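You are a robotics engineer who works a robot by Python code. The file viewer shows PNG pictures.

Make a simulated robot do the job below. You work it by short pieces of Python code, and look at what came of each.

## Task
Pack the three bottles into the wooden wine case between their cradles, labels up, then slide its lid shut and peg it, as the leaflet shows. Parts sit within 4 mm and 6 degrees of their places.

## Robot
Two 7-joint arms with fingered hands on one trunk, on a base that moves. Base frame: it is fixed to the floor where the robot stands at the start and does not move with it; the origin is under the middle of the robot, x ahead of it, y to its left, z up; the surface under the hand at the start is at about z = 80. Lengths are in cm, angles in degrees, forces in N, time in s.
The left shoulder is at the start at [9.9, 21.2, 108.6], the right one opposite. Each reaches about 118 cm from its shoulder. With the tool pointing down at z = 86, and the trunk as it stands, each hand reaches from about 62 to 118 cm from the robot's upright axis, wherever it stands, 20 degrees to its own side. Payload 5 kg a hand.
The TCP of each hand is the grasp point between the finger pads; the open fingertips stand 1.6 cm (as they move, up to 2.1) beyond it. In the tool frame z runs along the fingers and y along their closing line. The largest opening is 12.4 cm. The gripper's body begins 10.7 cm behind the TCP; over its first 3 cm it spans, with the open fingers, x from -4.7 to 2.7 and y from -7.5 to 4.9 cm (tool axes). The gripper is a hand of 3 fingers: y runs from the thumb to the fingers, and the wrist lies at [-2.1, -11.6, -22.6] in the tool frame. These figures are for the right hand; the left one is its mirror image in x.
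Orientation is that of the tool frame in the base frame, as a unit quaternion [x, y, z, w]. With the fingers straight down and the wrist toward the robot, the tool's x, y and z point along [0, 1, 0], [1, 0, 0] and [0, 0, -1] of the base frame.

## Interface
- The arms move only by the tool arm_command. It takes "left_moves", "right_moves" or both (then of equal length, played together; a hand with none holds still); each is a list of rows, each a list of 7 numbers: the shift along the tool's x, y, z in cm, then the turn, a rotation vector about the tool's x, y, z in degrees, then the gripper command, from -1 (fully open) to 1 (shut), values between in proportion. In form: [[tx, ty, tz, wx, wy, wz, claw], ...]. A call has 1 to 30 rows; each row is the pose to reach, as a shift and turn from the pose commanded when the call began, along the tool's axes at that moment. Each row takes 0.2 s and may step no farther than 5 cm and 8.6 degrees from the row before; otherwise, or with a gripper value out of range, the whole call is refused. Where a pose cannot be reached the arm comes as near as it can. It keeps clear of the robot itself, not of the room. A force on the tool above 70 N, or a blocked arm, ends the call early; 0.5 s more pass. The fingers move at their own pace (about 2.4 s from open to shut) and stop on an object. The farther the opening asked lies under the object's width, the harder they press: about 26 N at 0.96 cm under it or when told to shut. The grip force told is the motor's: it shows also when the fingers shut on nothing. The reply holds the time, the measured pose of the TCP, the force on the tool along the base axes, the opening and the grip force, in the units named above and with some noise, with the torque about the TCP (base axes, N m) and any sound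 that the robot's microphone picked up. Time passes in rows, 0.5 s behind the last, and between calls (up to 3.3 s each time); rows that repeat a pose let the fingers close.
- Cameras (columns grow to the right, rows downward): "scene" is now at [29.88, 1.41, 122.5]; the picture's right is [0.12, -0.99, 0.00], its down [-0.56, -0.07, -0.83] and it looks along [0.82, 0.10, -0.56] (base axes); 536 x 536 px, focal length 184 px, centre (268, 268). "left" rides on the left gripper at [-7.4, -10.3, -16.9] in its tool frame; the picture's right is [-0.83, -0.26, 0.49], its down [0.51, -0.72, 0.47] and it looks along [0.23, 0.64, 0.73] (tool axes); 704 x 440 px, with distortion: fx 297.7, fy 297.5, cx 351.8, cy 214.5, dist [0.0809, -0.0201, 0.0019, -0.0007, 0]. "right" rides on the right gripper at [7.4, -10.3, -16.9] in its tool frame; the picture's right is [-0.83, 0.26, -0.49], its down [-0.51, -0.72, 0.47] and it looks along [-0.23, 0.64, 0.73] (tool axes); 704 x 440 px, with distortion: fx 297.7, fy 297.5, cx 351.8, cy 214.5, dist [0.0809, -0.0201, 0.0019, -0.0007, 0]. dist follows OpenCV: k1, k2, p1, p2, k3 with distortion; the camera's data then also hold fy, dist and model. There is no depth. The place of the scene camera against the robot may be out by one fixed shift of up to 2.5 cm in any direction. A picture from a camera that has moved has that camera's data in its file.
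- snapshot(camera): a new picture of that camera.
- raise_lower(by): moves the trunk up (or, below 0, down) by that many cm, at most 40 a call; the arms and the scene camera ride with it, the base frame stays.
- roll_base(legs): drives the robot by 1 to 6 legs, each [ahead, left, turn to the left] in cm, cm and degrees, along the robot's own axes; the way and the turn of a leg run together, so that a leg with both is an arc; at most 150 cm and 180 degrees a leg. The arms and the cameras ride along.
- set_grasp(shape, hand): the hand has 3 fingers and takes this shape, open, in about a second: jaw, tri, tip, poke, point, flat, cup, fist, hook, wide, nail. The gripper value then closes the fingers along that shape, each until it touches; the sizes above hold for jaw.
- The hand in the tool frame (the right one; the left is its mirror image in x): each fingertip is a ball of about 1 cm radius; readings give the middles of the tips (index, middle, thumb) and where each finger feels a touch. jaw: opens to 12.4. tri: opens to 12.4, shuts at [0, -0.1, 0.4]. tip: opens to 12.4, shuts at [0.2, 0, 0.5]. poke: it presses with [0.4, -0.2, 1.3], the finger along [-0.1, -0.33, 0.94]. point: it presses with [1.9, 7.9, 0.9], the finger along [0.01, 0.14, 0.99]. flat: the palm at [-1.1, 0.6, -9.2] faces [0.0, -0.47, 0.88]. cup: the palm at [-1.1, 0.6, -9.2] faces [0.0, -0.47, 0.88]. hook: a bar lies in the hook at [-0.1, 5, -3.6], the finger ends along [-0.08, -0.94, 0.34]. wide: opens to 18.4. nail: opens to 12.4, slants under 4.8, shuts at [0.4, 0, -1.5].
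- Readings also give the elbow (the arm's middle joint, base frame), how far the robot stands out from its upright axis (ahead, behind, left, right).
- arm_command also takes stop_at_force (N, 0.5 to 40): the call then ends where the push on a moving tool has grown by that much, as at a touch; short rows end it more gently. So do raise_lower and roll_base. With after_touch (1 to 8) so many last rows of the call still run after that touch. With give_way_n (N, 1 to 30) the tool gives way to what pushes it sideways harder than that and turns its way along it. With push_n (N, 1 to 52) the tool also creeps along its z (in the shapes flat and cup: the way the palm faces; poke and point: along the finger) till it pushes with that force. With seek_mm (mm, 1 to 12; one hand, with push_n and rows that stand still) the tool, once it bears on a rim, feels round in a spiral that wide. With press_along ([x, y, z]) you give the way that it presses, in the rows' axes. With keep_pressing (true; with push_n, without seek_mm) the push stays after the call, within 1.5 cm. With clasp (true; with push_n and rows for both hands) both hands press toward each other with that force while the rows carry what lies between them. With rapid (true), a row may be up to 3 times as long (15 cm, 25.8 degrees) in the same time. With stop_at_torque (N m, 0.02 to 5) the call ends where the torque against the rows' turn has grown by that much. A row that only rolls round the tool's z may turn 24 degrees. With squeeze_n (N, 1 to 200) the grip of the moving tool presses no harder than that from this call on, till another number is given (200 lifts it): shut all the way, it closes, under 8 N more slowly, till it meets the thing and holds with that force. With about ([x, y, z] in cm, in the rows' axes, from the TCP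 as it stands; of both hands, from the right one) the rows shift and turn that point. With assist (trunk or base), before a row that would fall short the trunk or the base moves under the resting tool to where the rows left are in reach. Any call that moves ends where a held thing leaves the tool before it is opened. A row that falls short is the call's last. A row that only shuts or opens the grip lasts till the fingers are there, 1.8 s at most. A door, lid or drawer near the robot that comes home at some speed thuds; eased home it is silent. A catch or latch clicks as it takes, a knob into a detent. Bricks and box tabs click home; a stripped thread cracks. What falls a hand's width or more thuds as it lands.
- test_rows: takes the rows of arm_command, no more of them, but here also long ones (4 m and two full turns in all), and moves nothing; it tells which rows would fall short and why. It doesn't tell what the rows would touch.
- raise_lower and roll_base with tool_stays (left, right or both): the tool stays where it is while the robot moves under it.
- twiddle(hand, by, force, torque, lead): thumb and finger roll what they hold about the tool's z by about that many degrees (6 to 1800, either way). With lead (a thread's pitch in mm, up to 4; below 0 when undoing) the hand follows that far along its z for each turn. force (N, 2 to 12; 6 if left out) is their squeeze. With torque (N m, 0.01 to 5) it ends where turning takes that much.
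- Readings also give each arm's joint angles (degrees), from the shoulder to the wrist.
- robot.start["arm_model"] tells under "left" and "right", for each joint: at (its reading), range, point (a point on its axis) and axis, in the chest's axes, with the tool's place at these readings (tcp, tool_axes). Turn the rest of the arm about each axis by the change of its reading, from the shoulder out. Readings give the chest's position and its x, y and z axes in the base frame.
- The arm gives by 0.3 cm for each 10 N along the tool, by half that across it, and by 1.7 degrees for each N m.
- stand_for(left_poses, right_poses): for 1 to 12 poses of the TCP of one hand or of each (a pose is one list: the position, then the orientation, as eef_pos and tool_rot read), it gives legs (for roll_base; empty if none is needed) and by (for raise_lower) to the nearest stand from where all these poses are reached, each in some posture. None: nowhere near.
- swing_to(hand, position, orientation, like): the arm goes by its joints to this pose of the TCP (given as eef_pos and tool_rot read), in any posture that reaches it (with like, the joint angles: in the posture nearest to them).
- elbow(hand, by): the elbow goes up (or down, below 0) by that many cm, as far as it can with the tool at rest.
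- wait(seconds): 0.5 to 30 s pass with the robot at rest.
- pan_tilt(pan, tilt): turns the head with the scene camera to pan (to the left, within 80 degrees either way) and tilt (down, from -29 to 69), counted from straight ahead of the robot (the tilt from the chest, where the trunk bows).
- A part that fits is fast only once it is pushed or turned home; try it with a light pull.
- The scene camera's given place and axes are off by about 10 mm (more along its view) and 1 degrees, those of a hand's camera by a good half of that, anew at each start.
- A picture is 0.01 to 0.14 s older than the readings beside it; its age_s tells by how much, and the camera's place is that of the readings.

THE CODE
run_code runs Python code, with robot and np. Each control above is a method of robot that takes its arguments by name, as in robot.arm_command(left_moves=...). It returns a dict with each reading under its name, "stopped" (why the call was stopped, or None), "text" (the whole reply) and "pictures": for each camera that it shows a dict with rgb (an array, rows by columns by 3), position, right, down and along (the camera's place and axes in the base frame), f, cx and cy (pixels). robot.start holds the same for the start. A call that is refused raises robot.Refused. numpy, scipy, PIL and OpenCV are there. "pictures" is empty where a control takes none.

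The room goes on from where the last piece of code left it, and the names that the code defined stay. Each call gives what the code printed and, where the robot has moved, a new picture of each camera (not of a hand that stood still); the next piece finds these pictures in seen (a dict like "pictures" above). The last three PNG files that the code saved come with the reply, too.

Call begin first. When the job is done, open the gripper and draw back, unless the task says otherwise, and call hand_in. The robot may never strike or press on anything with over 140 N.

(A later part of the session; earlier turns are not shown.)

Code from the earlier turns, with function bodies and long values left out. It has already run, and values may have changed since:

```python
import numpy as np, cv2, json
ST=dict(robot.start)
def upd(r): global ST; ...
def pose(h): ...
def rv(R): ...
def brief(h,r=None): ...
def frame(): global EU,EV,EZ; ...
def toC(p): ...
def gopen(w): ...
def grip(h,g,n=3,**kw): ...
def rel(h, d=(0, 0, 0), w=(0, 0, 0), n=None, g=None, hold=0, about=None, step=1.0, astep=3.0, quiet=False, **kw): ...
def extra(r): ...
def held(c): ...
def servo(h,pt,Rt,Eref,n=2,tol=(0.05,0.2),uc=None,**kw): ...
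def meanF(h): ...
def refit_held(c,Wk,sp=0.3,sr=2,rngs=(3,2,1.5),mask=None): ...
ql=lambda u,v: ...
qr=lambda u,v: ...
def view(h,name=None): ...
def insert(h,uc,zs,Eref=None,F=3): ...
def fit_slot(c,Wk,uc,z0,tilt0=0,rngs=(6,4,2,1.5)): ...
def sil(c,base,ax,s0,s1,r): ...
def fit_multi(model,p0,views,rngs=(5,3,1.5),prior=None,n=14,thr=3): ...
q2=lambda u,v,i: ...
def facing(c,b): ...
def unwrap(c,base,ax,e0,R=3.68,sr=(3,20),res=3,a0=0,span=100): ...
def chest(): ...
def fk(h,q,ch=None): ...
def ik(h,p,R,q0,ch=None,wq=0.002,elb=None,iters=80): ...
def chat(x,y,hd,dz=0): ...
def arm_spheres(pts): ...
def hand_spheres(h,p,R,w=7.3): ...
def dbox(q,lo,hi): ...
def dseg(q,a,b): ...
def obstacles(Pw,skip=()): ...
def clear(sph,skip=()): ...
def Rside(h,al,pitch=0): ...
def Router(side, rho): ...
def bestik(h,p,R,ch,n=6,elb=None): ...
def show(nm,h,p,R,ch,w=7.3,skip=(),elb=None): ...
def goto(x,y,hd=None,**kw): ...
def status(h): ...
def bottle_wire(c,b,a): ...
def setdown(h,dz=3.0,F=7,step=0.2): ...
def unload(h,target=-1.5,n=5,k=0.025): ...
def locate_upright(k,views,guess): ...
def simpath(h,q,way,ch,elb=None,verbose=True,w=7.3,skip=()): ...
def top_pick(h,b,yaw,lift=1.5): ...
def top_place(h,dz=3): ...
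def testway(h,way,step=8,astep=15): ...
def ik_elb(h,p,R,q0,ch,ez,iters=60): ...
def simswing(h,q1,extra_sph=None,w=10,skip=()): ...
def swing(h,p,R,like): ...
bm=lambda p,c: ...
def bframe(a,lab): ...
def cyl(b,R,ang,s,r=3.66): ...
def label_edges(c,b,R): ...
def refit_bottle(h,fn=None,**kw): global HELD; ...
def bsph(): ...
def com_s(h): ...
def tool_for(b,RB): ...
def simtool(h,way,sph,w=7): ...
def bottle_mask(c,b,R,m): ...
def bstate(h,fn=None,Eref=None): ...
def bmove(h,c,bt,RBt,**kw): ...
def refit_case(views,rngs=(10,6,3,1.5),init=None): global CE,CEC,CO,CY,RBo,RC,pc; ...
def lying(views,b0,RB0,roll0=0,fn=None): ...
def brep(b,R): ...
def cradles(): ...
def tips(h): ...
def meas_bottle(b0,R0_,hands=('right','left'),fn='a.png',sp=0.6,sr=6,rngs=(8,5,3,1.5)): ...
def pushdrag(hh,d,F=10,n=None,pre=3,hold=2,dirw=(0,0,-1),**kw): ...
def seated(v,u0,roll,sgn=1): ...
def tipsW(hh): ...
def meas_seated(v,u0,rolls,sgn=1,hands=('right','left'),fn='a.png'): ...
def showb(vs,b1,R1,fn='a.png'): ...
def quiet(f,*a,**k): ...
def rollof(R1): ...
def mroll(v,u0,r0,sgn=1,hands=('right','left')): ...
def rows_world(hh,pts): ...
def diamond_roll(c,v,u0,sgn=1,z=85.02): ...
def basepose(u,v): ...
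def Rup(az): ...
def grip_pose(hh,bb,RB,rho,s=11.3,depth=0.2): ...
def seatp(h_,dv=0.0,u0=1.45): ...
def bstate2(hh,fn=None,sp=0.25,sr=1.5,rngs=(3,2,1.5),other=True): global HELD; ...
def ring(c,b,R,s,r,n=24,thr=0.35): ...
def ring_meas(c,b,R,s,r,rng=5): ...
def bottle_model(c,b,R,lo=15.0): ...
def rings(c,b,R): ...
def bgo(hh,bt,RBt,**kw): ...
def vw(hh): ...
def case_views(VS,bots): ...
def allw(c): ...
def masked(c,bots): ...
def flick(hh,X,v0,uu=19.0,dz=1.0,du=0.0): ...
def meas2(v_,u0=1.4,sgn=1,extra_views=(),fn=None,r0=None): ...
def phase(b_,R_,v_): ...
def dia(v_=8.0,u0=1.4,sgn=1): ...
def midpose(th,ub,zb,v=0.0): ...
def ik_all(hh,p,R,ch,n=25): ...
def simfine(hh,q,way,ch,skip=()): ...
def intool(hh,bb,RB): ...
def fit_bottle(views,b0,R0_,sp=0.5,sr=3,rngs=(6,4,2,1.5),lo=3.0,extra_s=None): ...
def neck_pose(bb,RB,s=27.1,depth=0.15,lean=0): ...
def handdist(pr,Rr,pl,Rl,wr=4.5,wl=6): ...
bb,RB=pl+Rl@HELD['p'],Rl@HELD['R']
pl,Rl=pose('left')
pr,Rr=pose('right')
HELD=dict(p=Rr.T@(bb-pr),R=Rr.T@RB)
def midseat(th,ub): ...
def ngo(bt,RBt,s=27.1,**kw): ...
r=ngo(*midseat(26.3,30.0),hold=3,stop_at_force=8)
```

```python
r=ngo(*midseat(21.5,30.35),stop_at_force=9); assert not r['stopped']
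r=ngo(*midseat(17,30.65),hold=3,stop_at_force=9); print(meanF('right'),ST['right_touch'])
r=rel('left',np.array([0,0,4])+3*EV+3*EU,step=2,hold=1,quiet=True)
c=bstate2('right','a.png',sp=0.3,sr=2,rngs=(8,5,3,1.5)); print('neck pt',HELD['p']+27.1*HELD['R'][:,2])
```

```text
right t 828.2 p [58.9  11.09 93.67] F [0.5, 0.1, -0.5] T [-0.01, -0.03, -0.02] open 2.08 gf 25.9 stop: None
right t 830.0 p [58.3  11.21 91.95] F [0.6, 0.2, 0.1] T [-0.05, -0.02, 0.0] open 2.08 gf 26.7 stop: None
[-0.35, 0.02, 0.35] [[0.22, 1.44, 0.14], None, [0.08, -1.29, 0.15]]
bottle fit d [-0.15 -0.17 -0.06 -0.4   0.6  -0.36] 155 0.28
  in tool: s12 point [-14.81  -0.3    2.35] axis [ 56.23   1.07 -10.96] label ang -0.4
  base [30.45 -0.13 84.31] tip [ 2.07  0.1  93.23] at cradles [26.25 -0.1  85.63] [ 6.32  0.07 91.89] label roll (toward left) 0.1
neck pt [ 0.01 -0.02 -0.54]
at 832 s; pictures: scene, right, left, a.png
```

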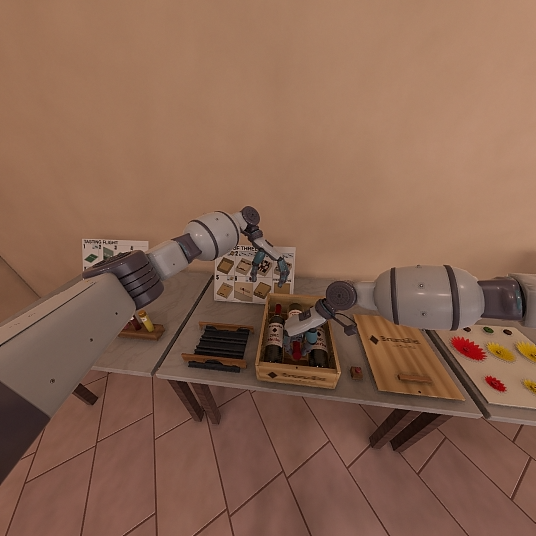

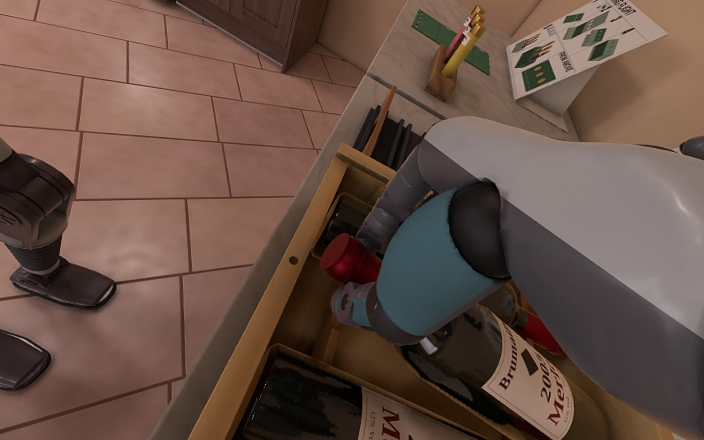

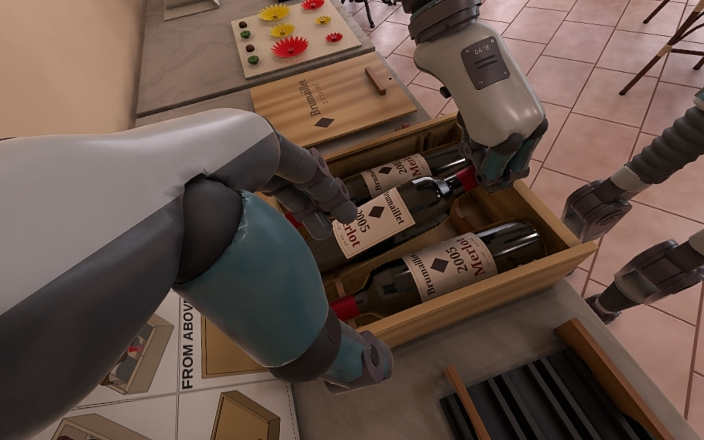

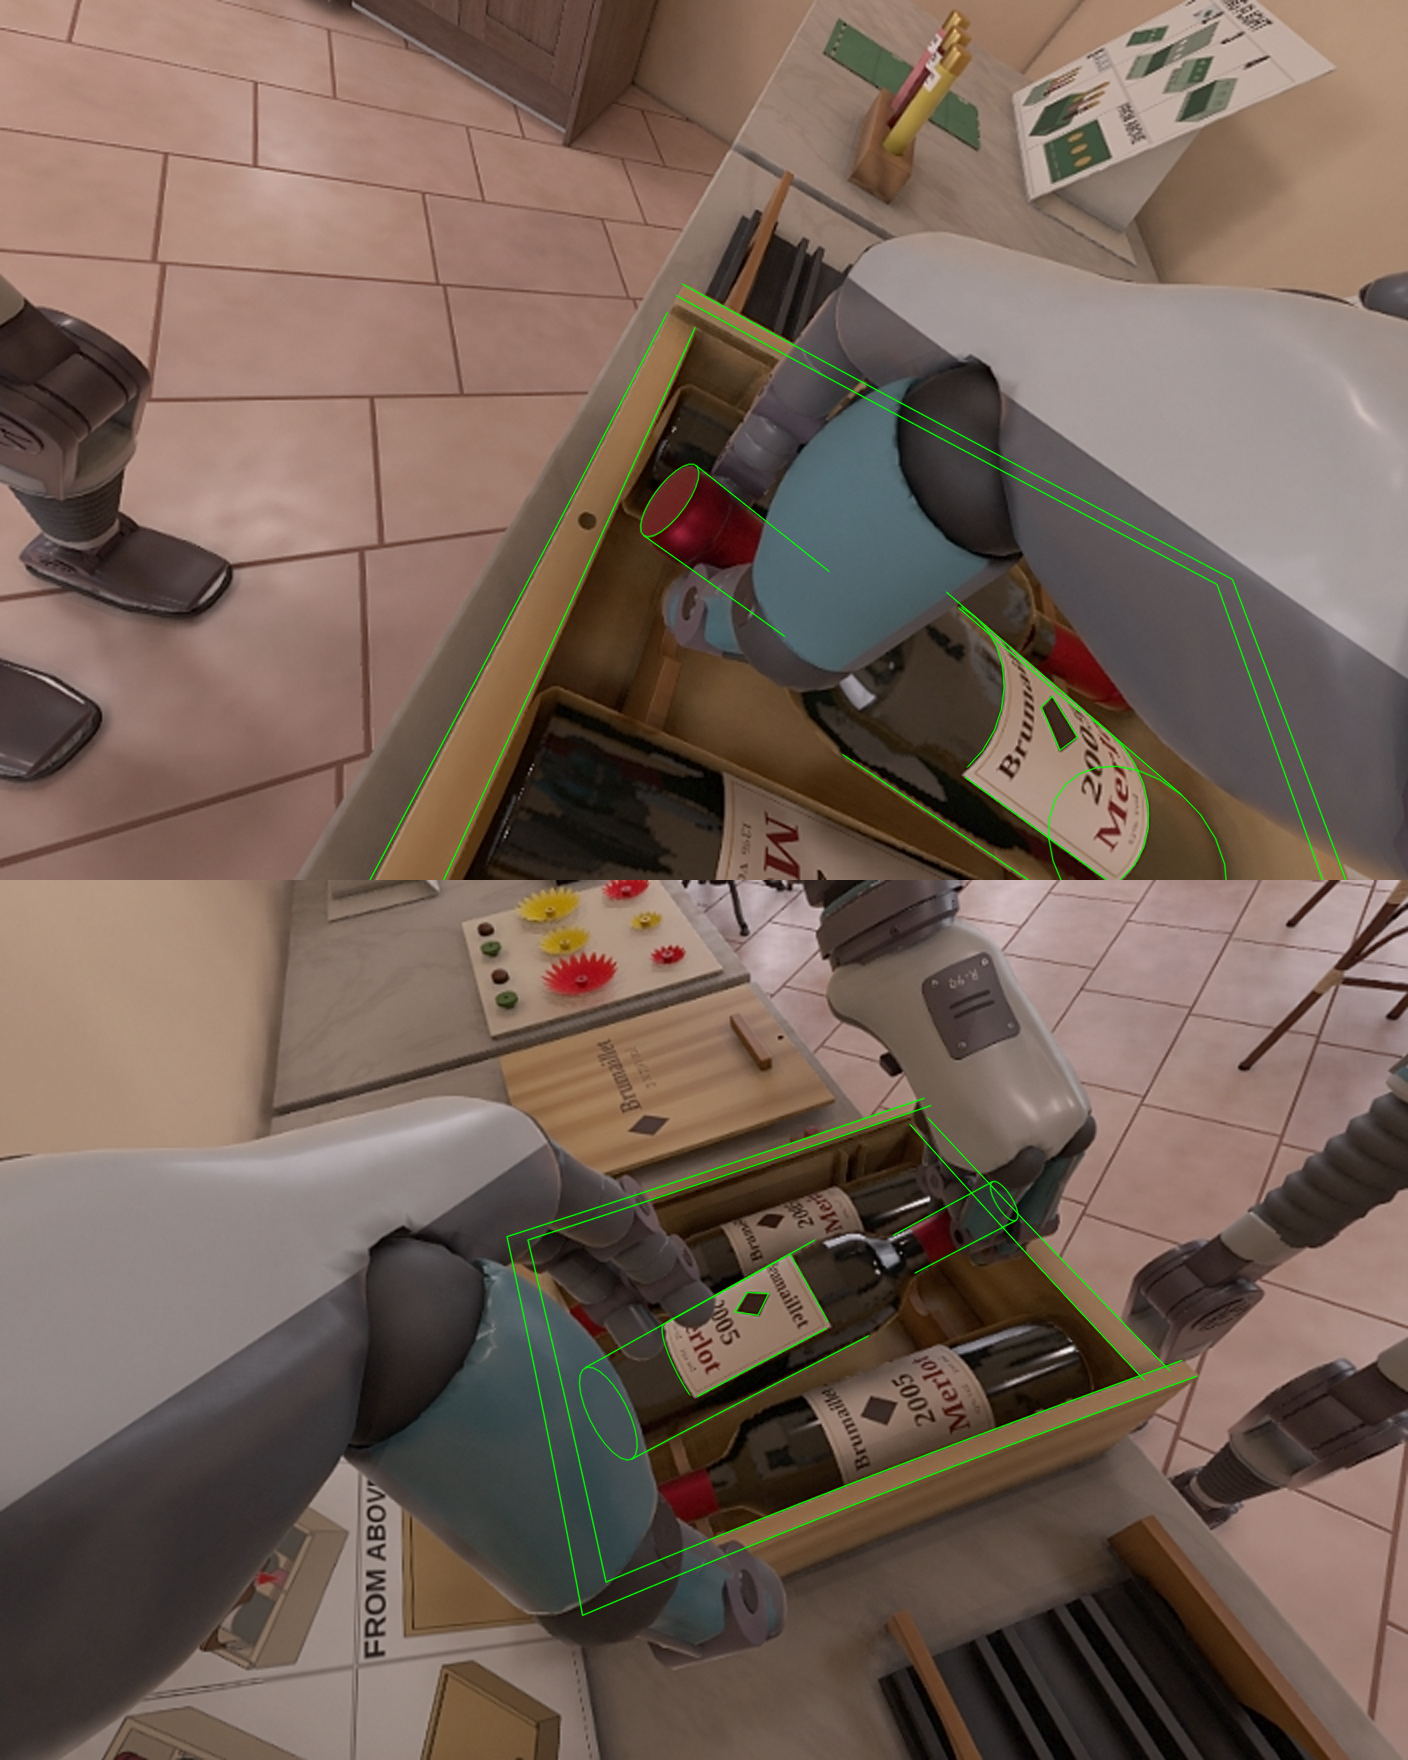

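```python
status('right'); status('left')
c=bstate2('right','a.png')
print(tipsW('right'))
```

```text
right q [100.3, 42.5, -110.5, 106.7, 110.5, -39.4, -40.4] elbow [51.08, -38.43, 130.46] arm clr (np.float64(14.02), 'caseR', 8)
left q [90.9, 22.7, -73.3, 53.8, 111.3, -94.3, -53.6] elbow [44.34, 49.46, 124.99] arm clr (np.float64(16.7), 'leaf', 8)
bottle fit d [-0.   -0.    0.   -0.01  0.02 -0.01] 157 0.28
  in tool: s12 point [-14.81  -0.3    2.35] axis [ 56.22   1.08 -10.98] label ang -0.4
  base [30.45 -0.14 84.31] tip [ 2.07  0.1  93.24] at cradles [26.25 -0.1  85.63] [ 6.32  0.07 91.9 ] label roll (toward left) 0.1
[[ 4.32  2.17 91.41]
 [ 6.61 -0.1  98.83]
 [ 4.43 -1.82 91.62]]
at 832 s; pictures: a.png
```

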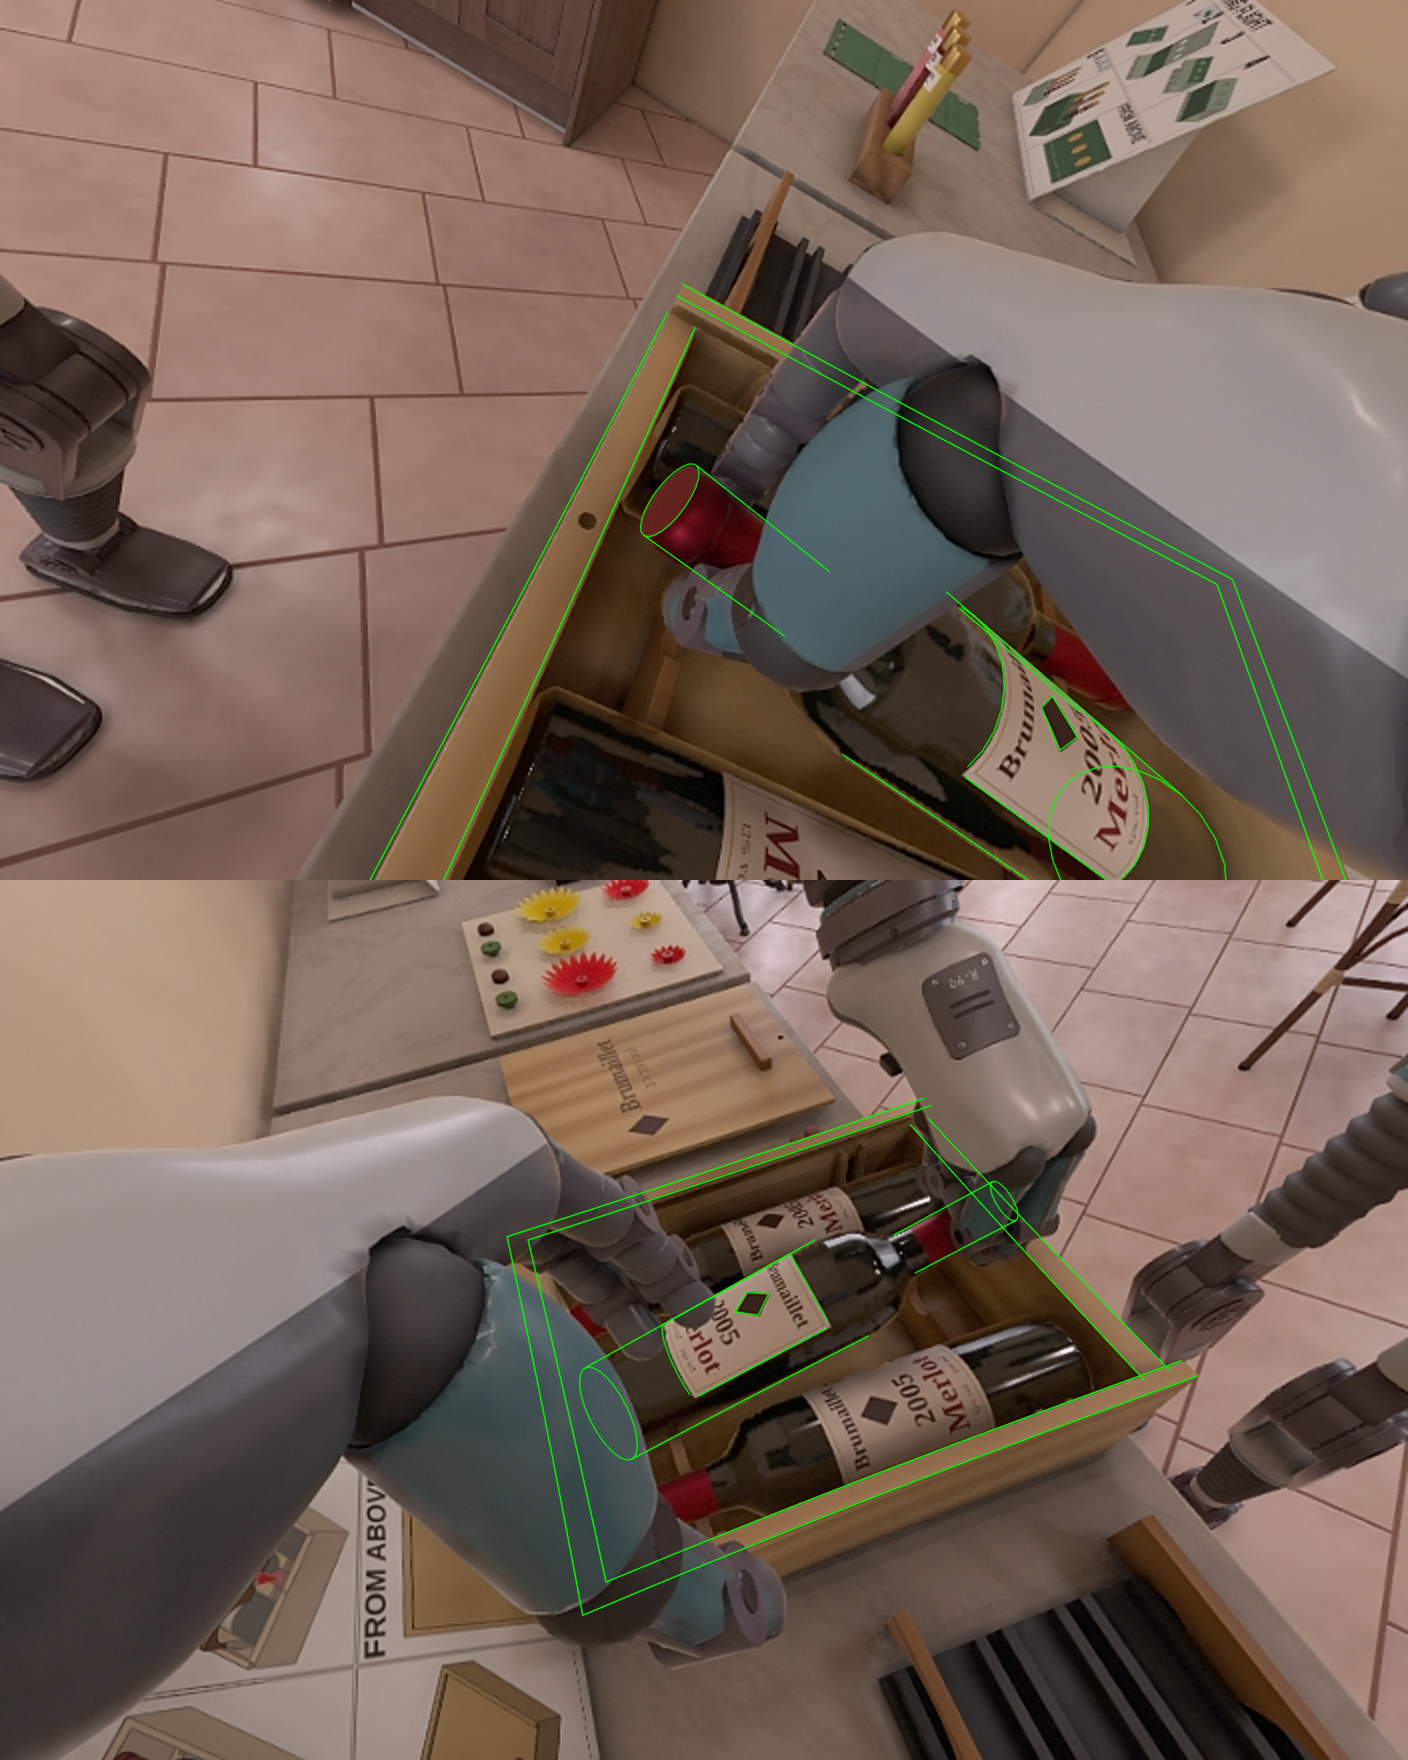

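```python
for th,ub in [(17.4,30.45),(13.5,30.8),(10,30.95),(7,31.1),(3,31.3),(0,31.38)]:
    b,R=midseat(th,ub); print(th,toC(b),toC(b+29.75*R[:,2]),toC(b+27.1*R[:,2]))
r=ngo(*midseat(13.5,30.8),stop_at_force=6,hold=2); extra(r)
c=bstate2('right','a.png')
```

```text
17.4 [30.45 -0.   84.23] [ 2.06  0.   93.13] [ 4.59  0.   92.34]
13.5 [30.8 -0.  84.3] [ 1.87  0.   91.24] [ 4.45 -0.   90.63]
10 [30.95  0.   84.45] [ 1.65  0.   89.61] [ 4.26  0.   89.15]
7 [31.1 -0.  84.6] [ 1.57 -0.   88.22] [ 4.2 -0.  87.9]
3 [31.3   0.   84.84] [ 1.59  0.   86.4 ] [ 4.24  0.   86.26]
0 [31.38  0.   85.05] [ 1.63  0.   85.05] [ 4.28  0.   85.05]
right t 833.2 p [58.12 10.97 89.93] F [-2.0, -1.0, 0.9] T [-0.02, -0.05, -0.03] open 2.08 gf 26.4 stop: None
  | left_mean force: [-0.33, 0.08, 0.08]
  | left_fingertips: [[-1.23, 5.24, 0.52], [1.2, 5.23, 0.46], [0.02, -5.25, 0.38]]
  | right_mean force: [-1.08, -0.07, 0.34]
  | right_fingertips: [[0.19, 2.0, 0.56], [-1.24, -0.24, -7.08], [0.14, -1.99, 0.31]]
  | right_touch: [[0.19, 1.36, 0.18], -, [0.05, -1.22, -0.06]]
bottle fit d [-0.04 -0.1   0.16 -0.26 -0.34 -0.1 ] 154 0.28
  in tool: s12 point [-14.74  -0.39   2.19] axis [ 56.27   1.25 -10.69] label ang -0.7
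  base [30.69 -0.21 84.33] tip [ 1.75 -0.1  91.2 ] at cradles [26.41 -0.19 85.35] [ 6.08 -0.11 90.18] label roll (toward left) 0.2
at 833 s; pictures: scene, right, a.png
```

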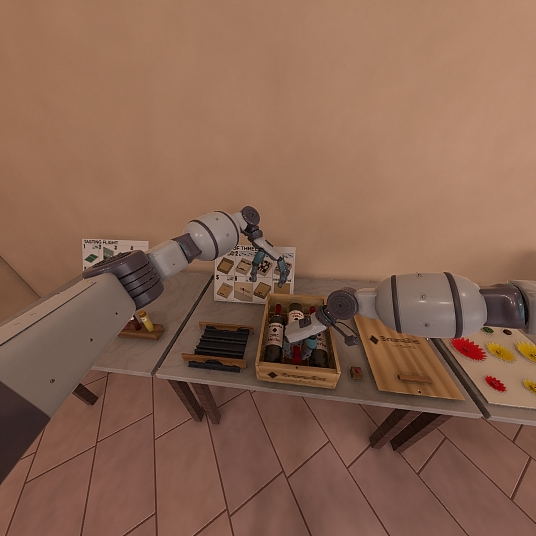

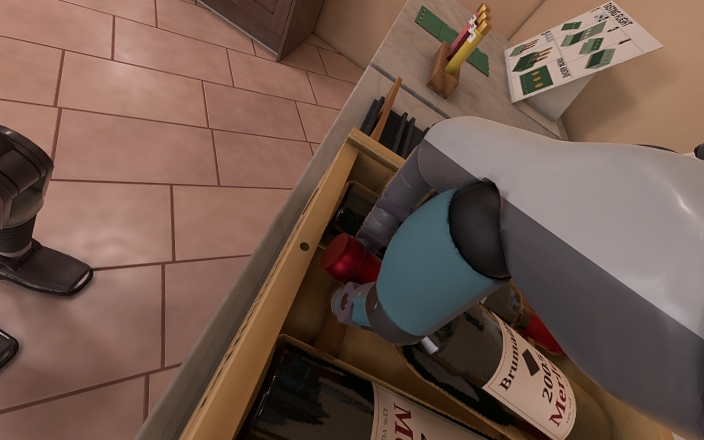

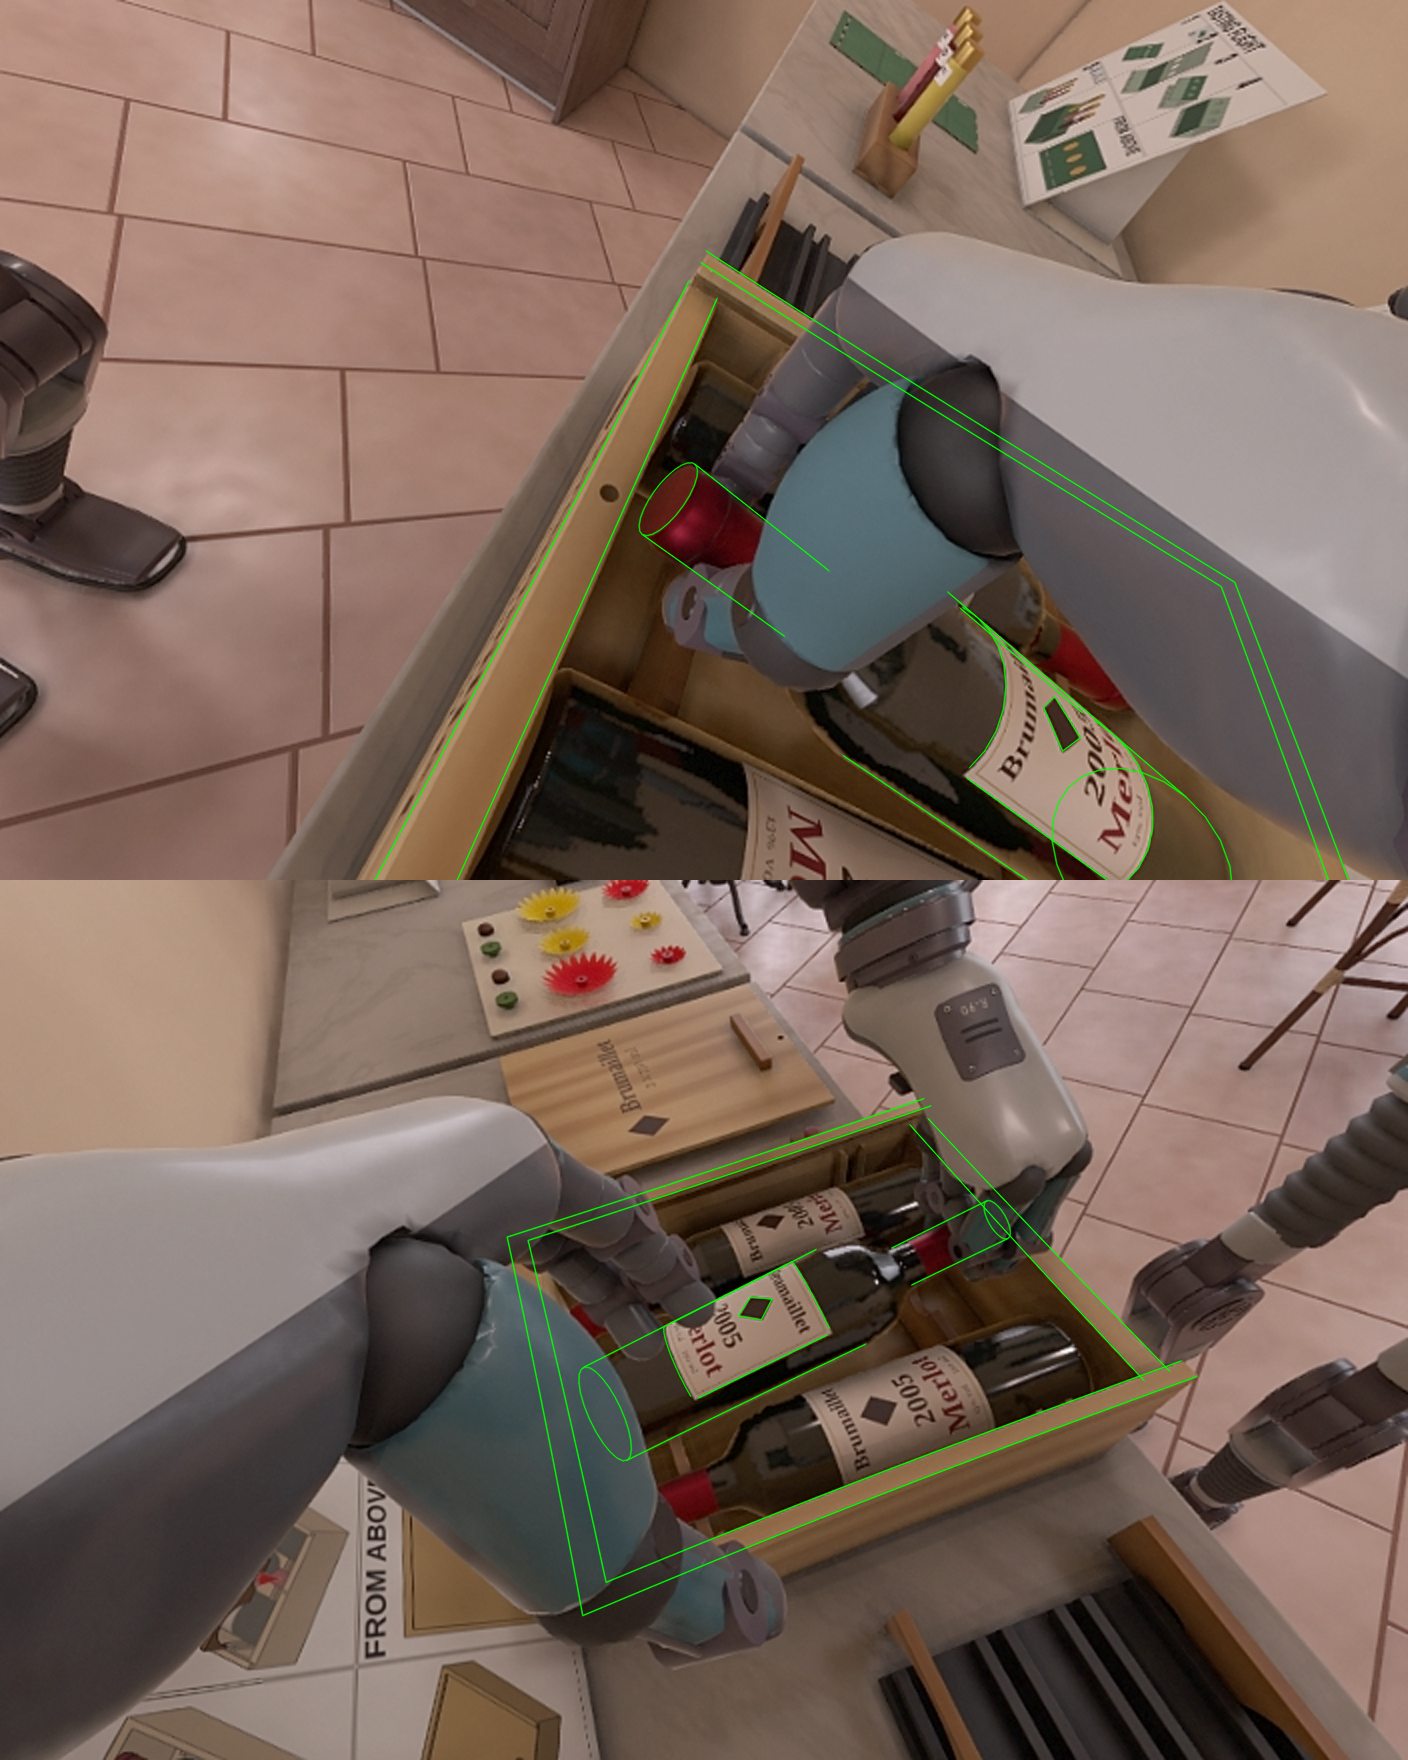

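```python
r=ngo(*midseat(7,31.1),stop_at_force=5,hold=2); extra(r)
c=bstate2('right','a.png')
```

```text
right t 835.0 p [58.08 10.83 87.4 ] F [-1.9, -0.1, -0.7] T [-0.02, -0.04, -0.04] open 2.09 gf 25.7 stop: None
  | left_mean force: [-0.06, 0.24, -0.1]
  | left_fingertips: [[-1.23, 5.24, 0.52], [1.2, 5.23, 0.46], [0.02, -5.25, 0.38]]
  | right_mean force: [-2.89, -0.23, -0.28]
  | right_fingertips: [[0.19, 2.0, 0.56], [-1.24, -0.24, -7.08], [0.14, -1.99, 0.31]]
  | right_touch: [[0.17, 1.43, 0.23], -, [0.06, -1.3, -0.02]]
bottle fit d [ 0.05 -0.02 -0.05  0.13 -0.47 -0.73] 148 0.42
  in tool: s12 point [-14.79  -0.42   2.25] axis [ 56.35   1.96 -10.2 ] label ang -0.5
  base [31.17 -0.29 84.71] tip [ 1.61 -0.01 88.14] at cradles [26.8  -0.25 85.22] [ 6.04 -0.05 87.63] label roll (toward left) -0.4
at 835 s; pictures: scene, right, a.png
```

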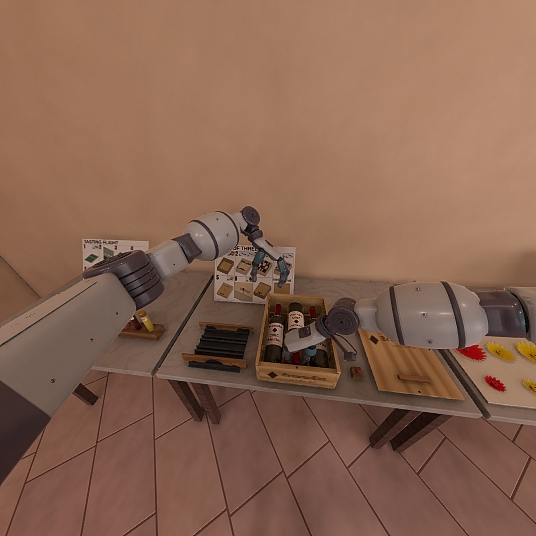

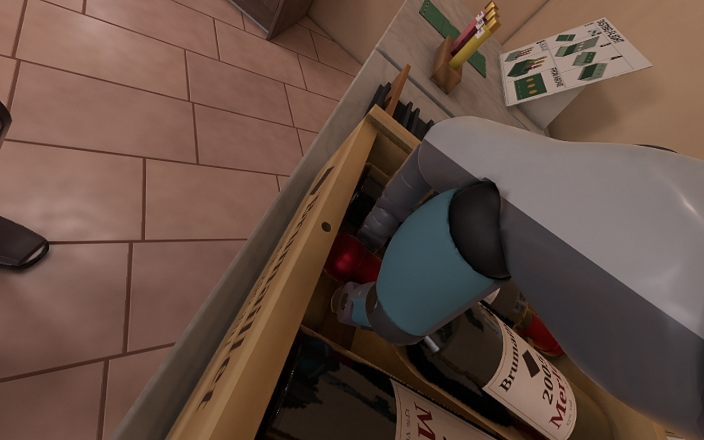

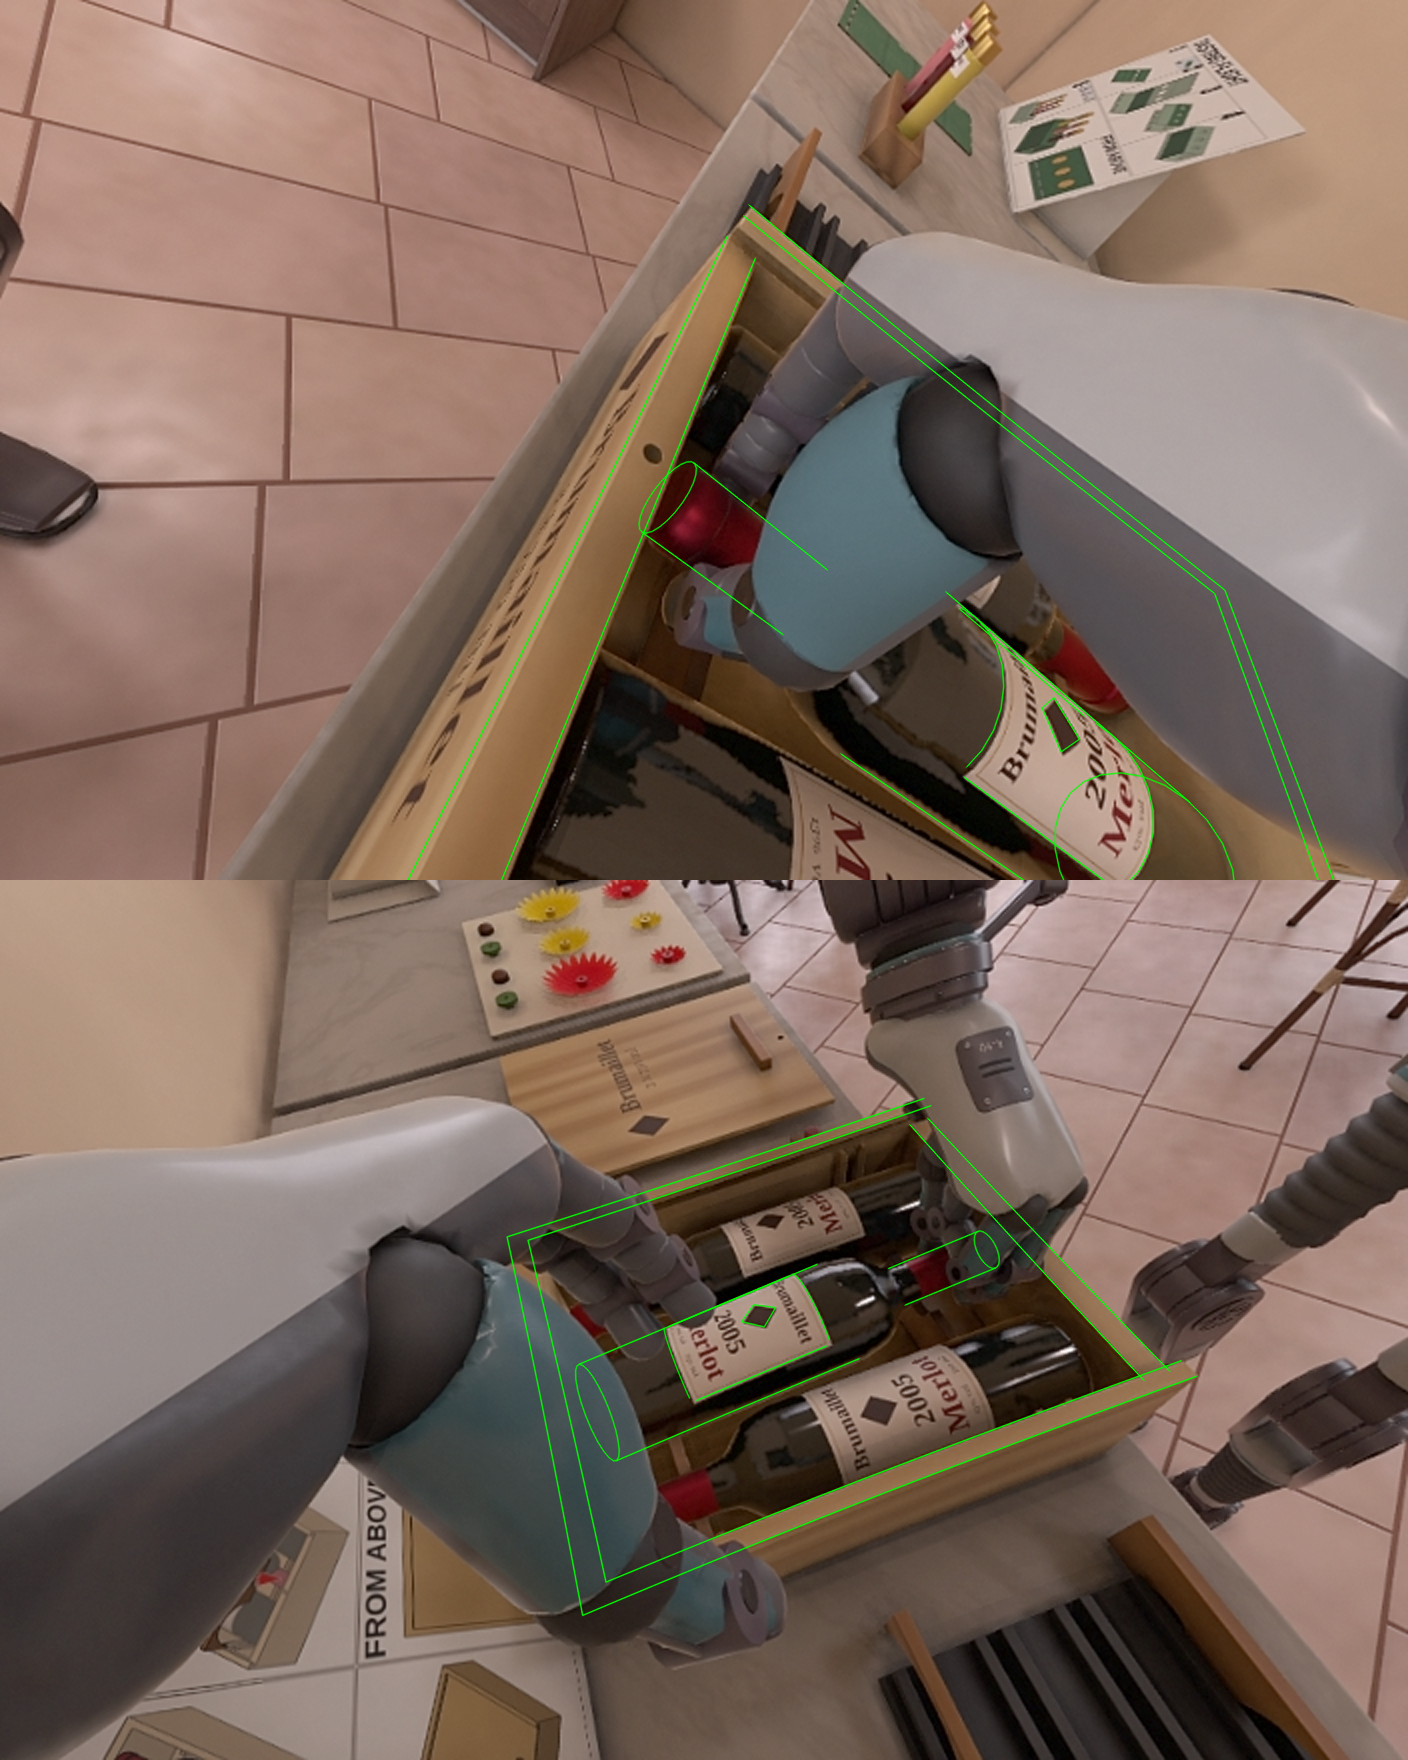

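```python
r=ngo(*midseat(3,31.25),stop_at_force=4,hold=2,step=0.3,astep=0.7); extra(r)
c=bstate2('right','a.png')
```

```text
right t 836.8 p [57.99 11.02 85.73] F [-2.7, -0.5, -0.8] T [-0.01, 0.03, -0.06] open 2.1 gf 26.1 stop: None
  | left_mean force: [-0.16, -0.38, -0.18]
  | left_fingertips: [[-1.23, 5.24, 0.52], [1.2, 5.23, 0.46], [0.02, -5.25, 0.38]]
  | right_mean force: [-2.76, -0.55, 0.17]
  | right_fingertips: [[0.19, 2.0, 0.56], [-1.24, -0.24, -7.08], [0.06, -1.89, 0.27]]
  | right_touch: [[0.2, 1.37, 0.25], -, [-0.03, -1.27, -0.06]]
bottle fit d [-0.03 -0.13  0.12 -0.31  0.25  0.08] 148 0.33
  in tool: s12 point [-14.75  -0.54   2.12] axis [ 56.29   1.89 -10.49] label ang -0.8
  base [31.2  -0.03 84.89] tip [ 1.5  -0.03 86.54] at cradles [26.81 -0.03 85.14] [ 5.94 -0.03 86.29] label roll (toward left) 0.7
at 837 s; pictures: scene, right, a.png
```

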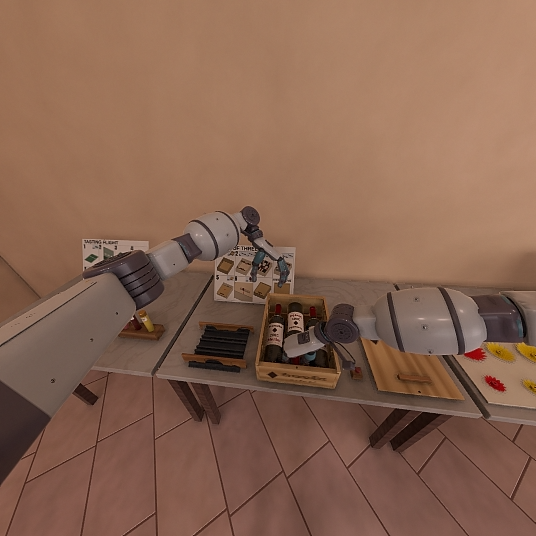

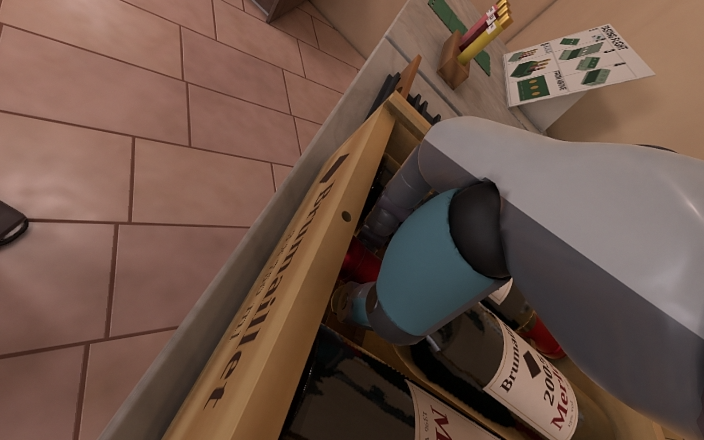

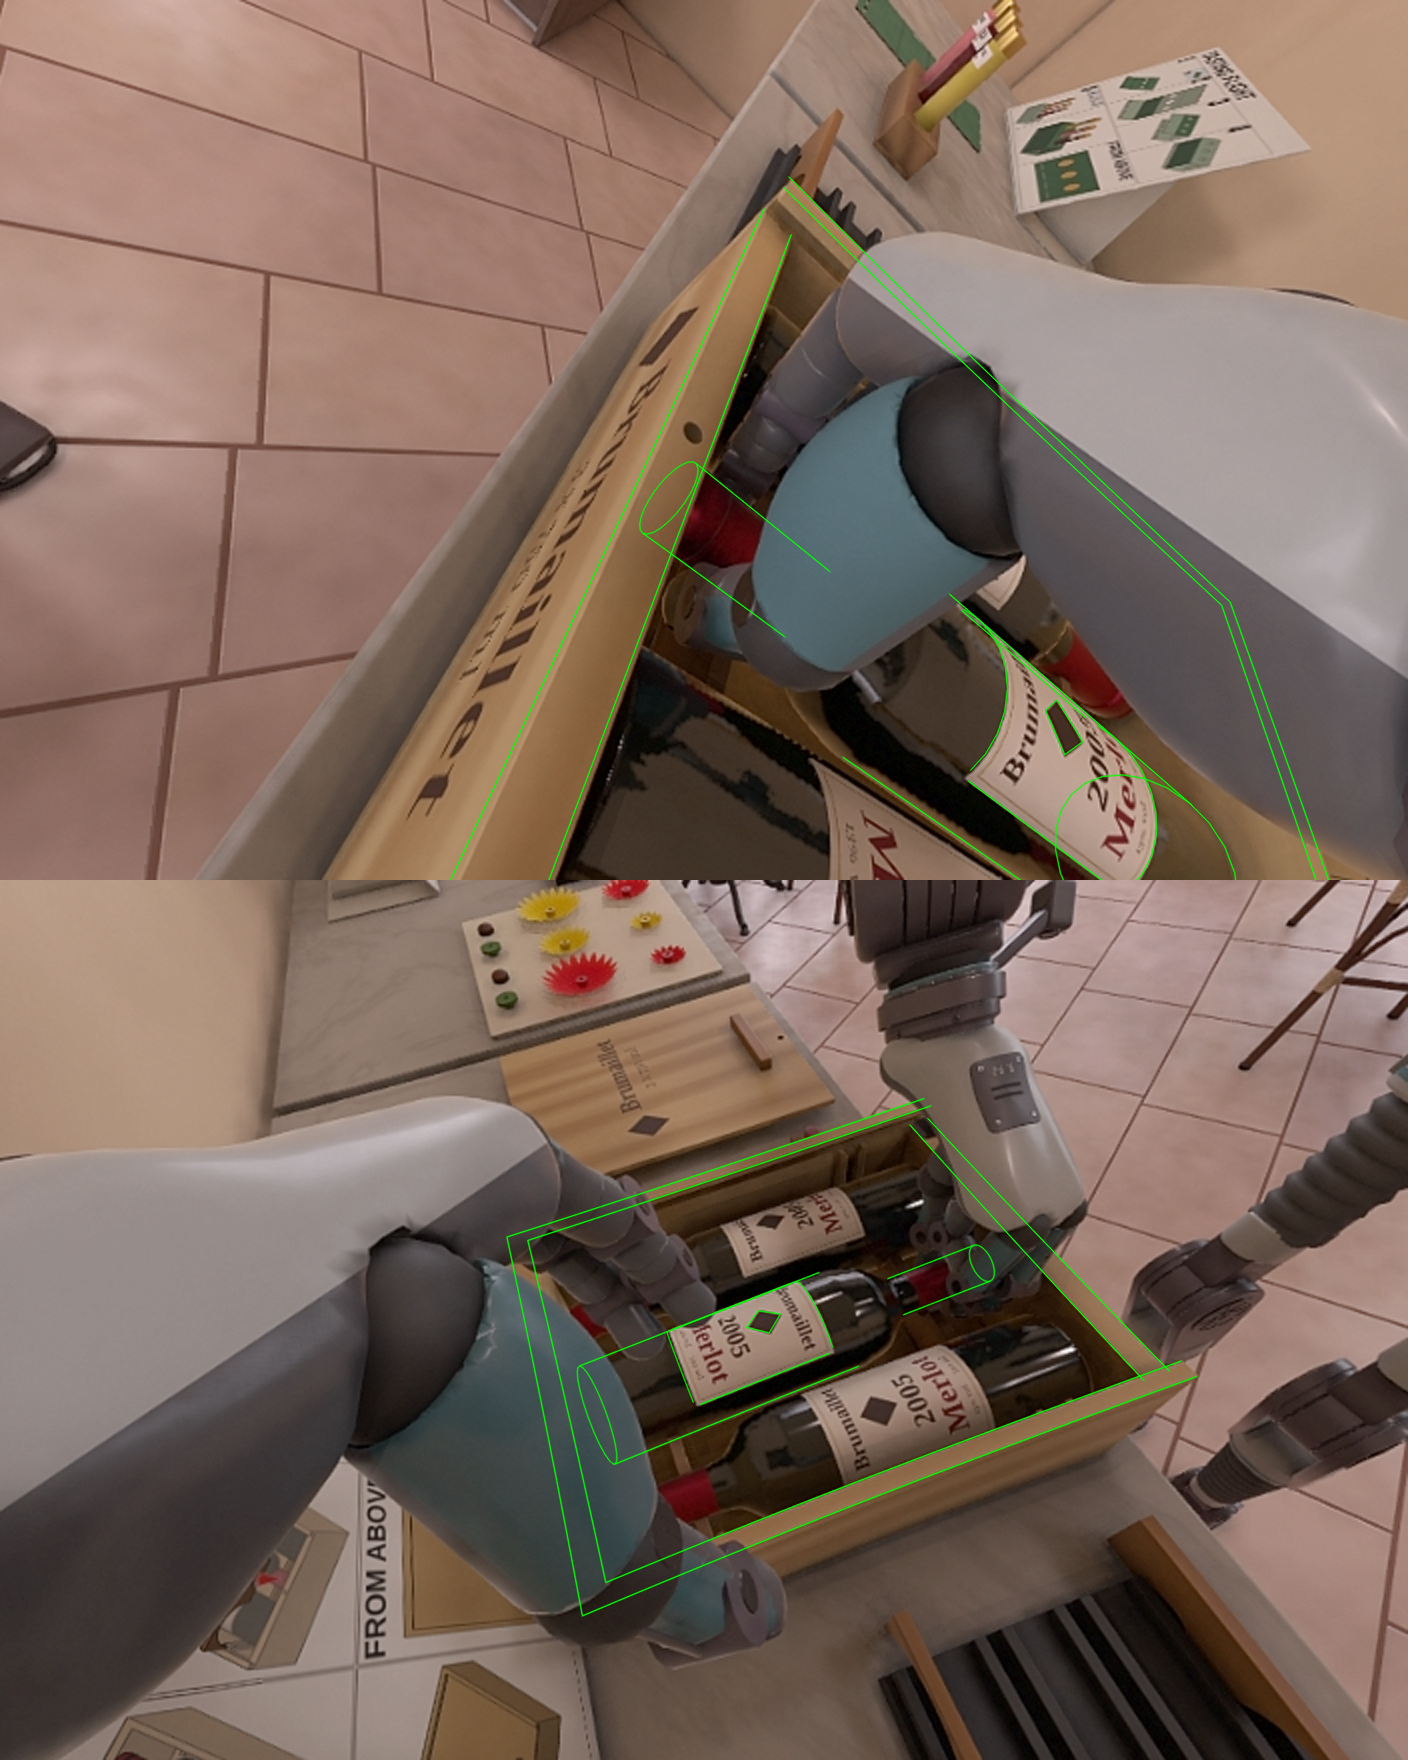

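```python
r=ngo(*midseat(0.3,31.38),stop_at_force=4,hold=2,step=0.2,astep=0.5); extra(r)
c=bstate2('right','a.png')
```

```text
right t 838.6 p [58.11 11.13 84.74] F [-3.4, -0.7, -0.9] T [0.0, 0.01, -0.04] open 2.09 gf 25.7 stop: None
  | left_mean force: [-0.18, -0.19, 0.1]
  | left_fingertips: [[-1.23, 5.24, 0.52], [1.2, 5.23, 0.46], [0.02, -5.25, 0.38]]
  | right_mean force: [-3.67, -1.22, -0.03]
  | right_fingertips: [[0.19, 2.0, 0.56], [-1.24, -0.24, -7.08], [0.06, -1.89, 0.27]]
  | right_touch: [[0.2, 1.4, 0.24], -, [0.05, -1.29, 0.01]]
bottle fit d [ 0.02 -0.05 -0.03 -0.58  0.1   0.06] 143 0.26
  in tool: s12 point [-14.75  -0.59   2.15] axis [ 56.26   1.84 -10.67] label ang -1.4
  base [31.33 -0.04 85.11] tip [ 1.58 -0.04 85.36] at cradles [26.93 -0.04 85.14] [ 6.03 -0.04 85.33] label roll (toward left) 0.6
at 839 s; pictures: scene, right, a.png
```

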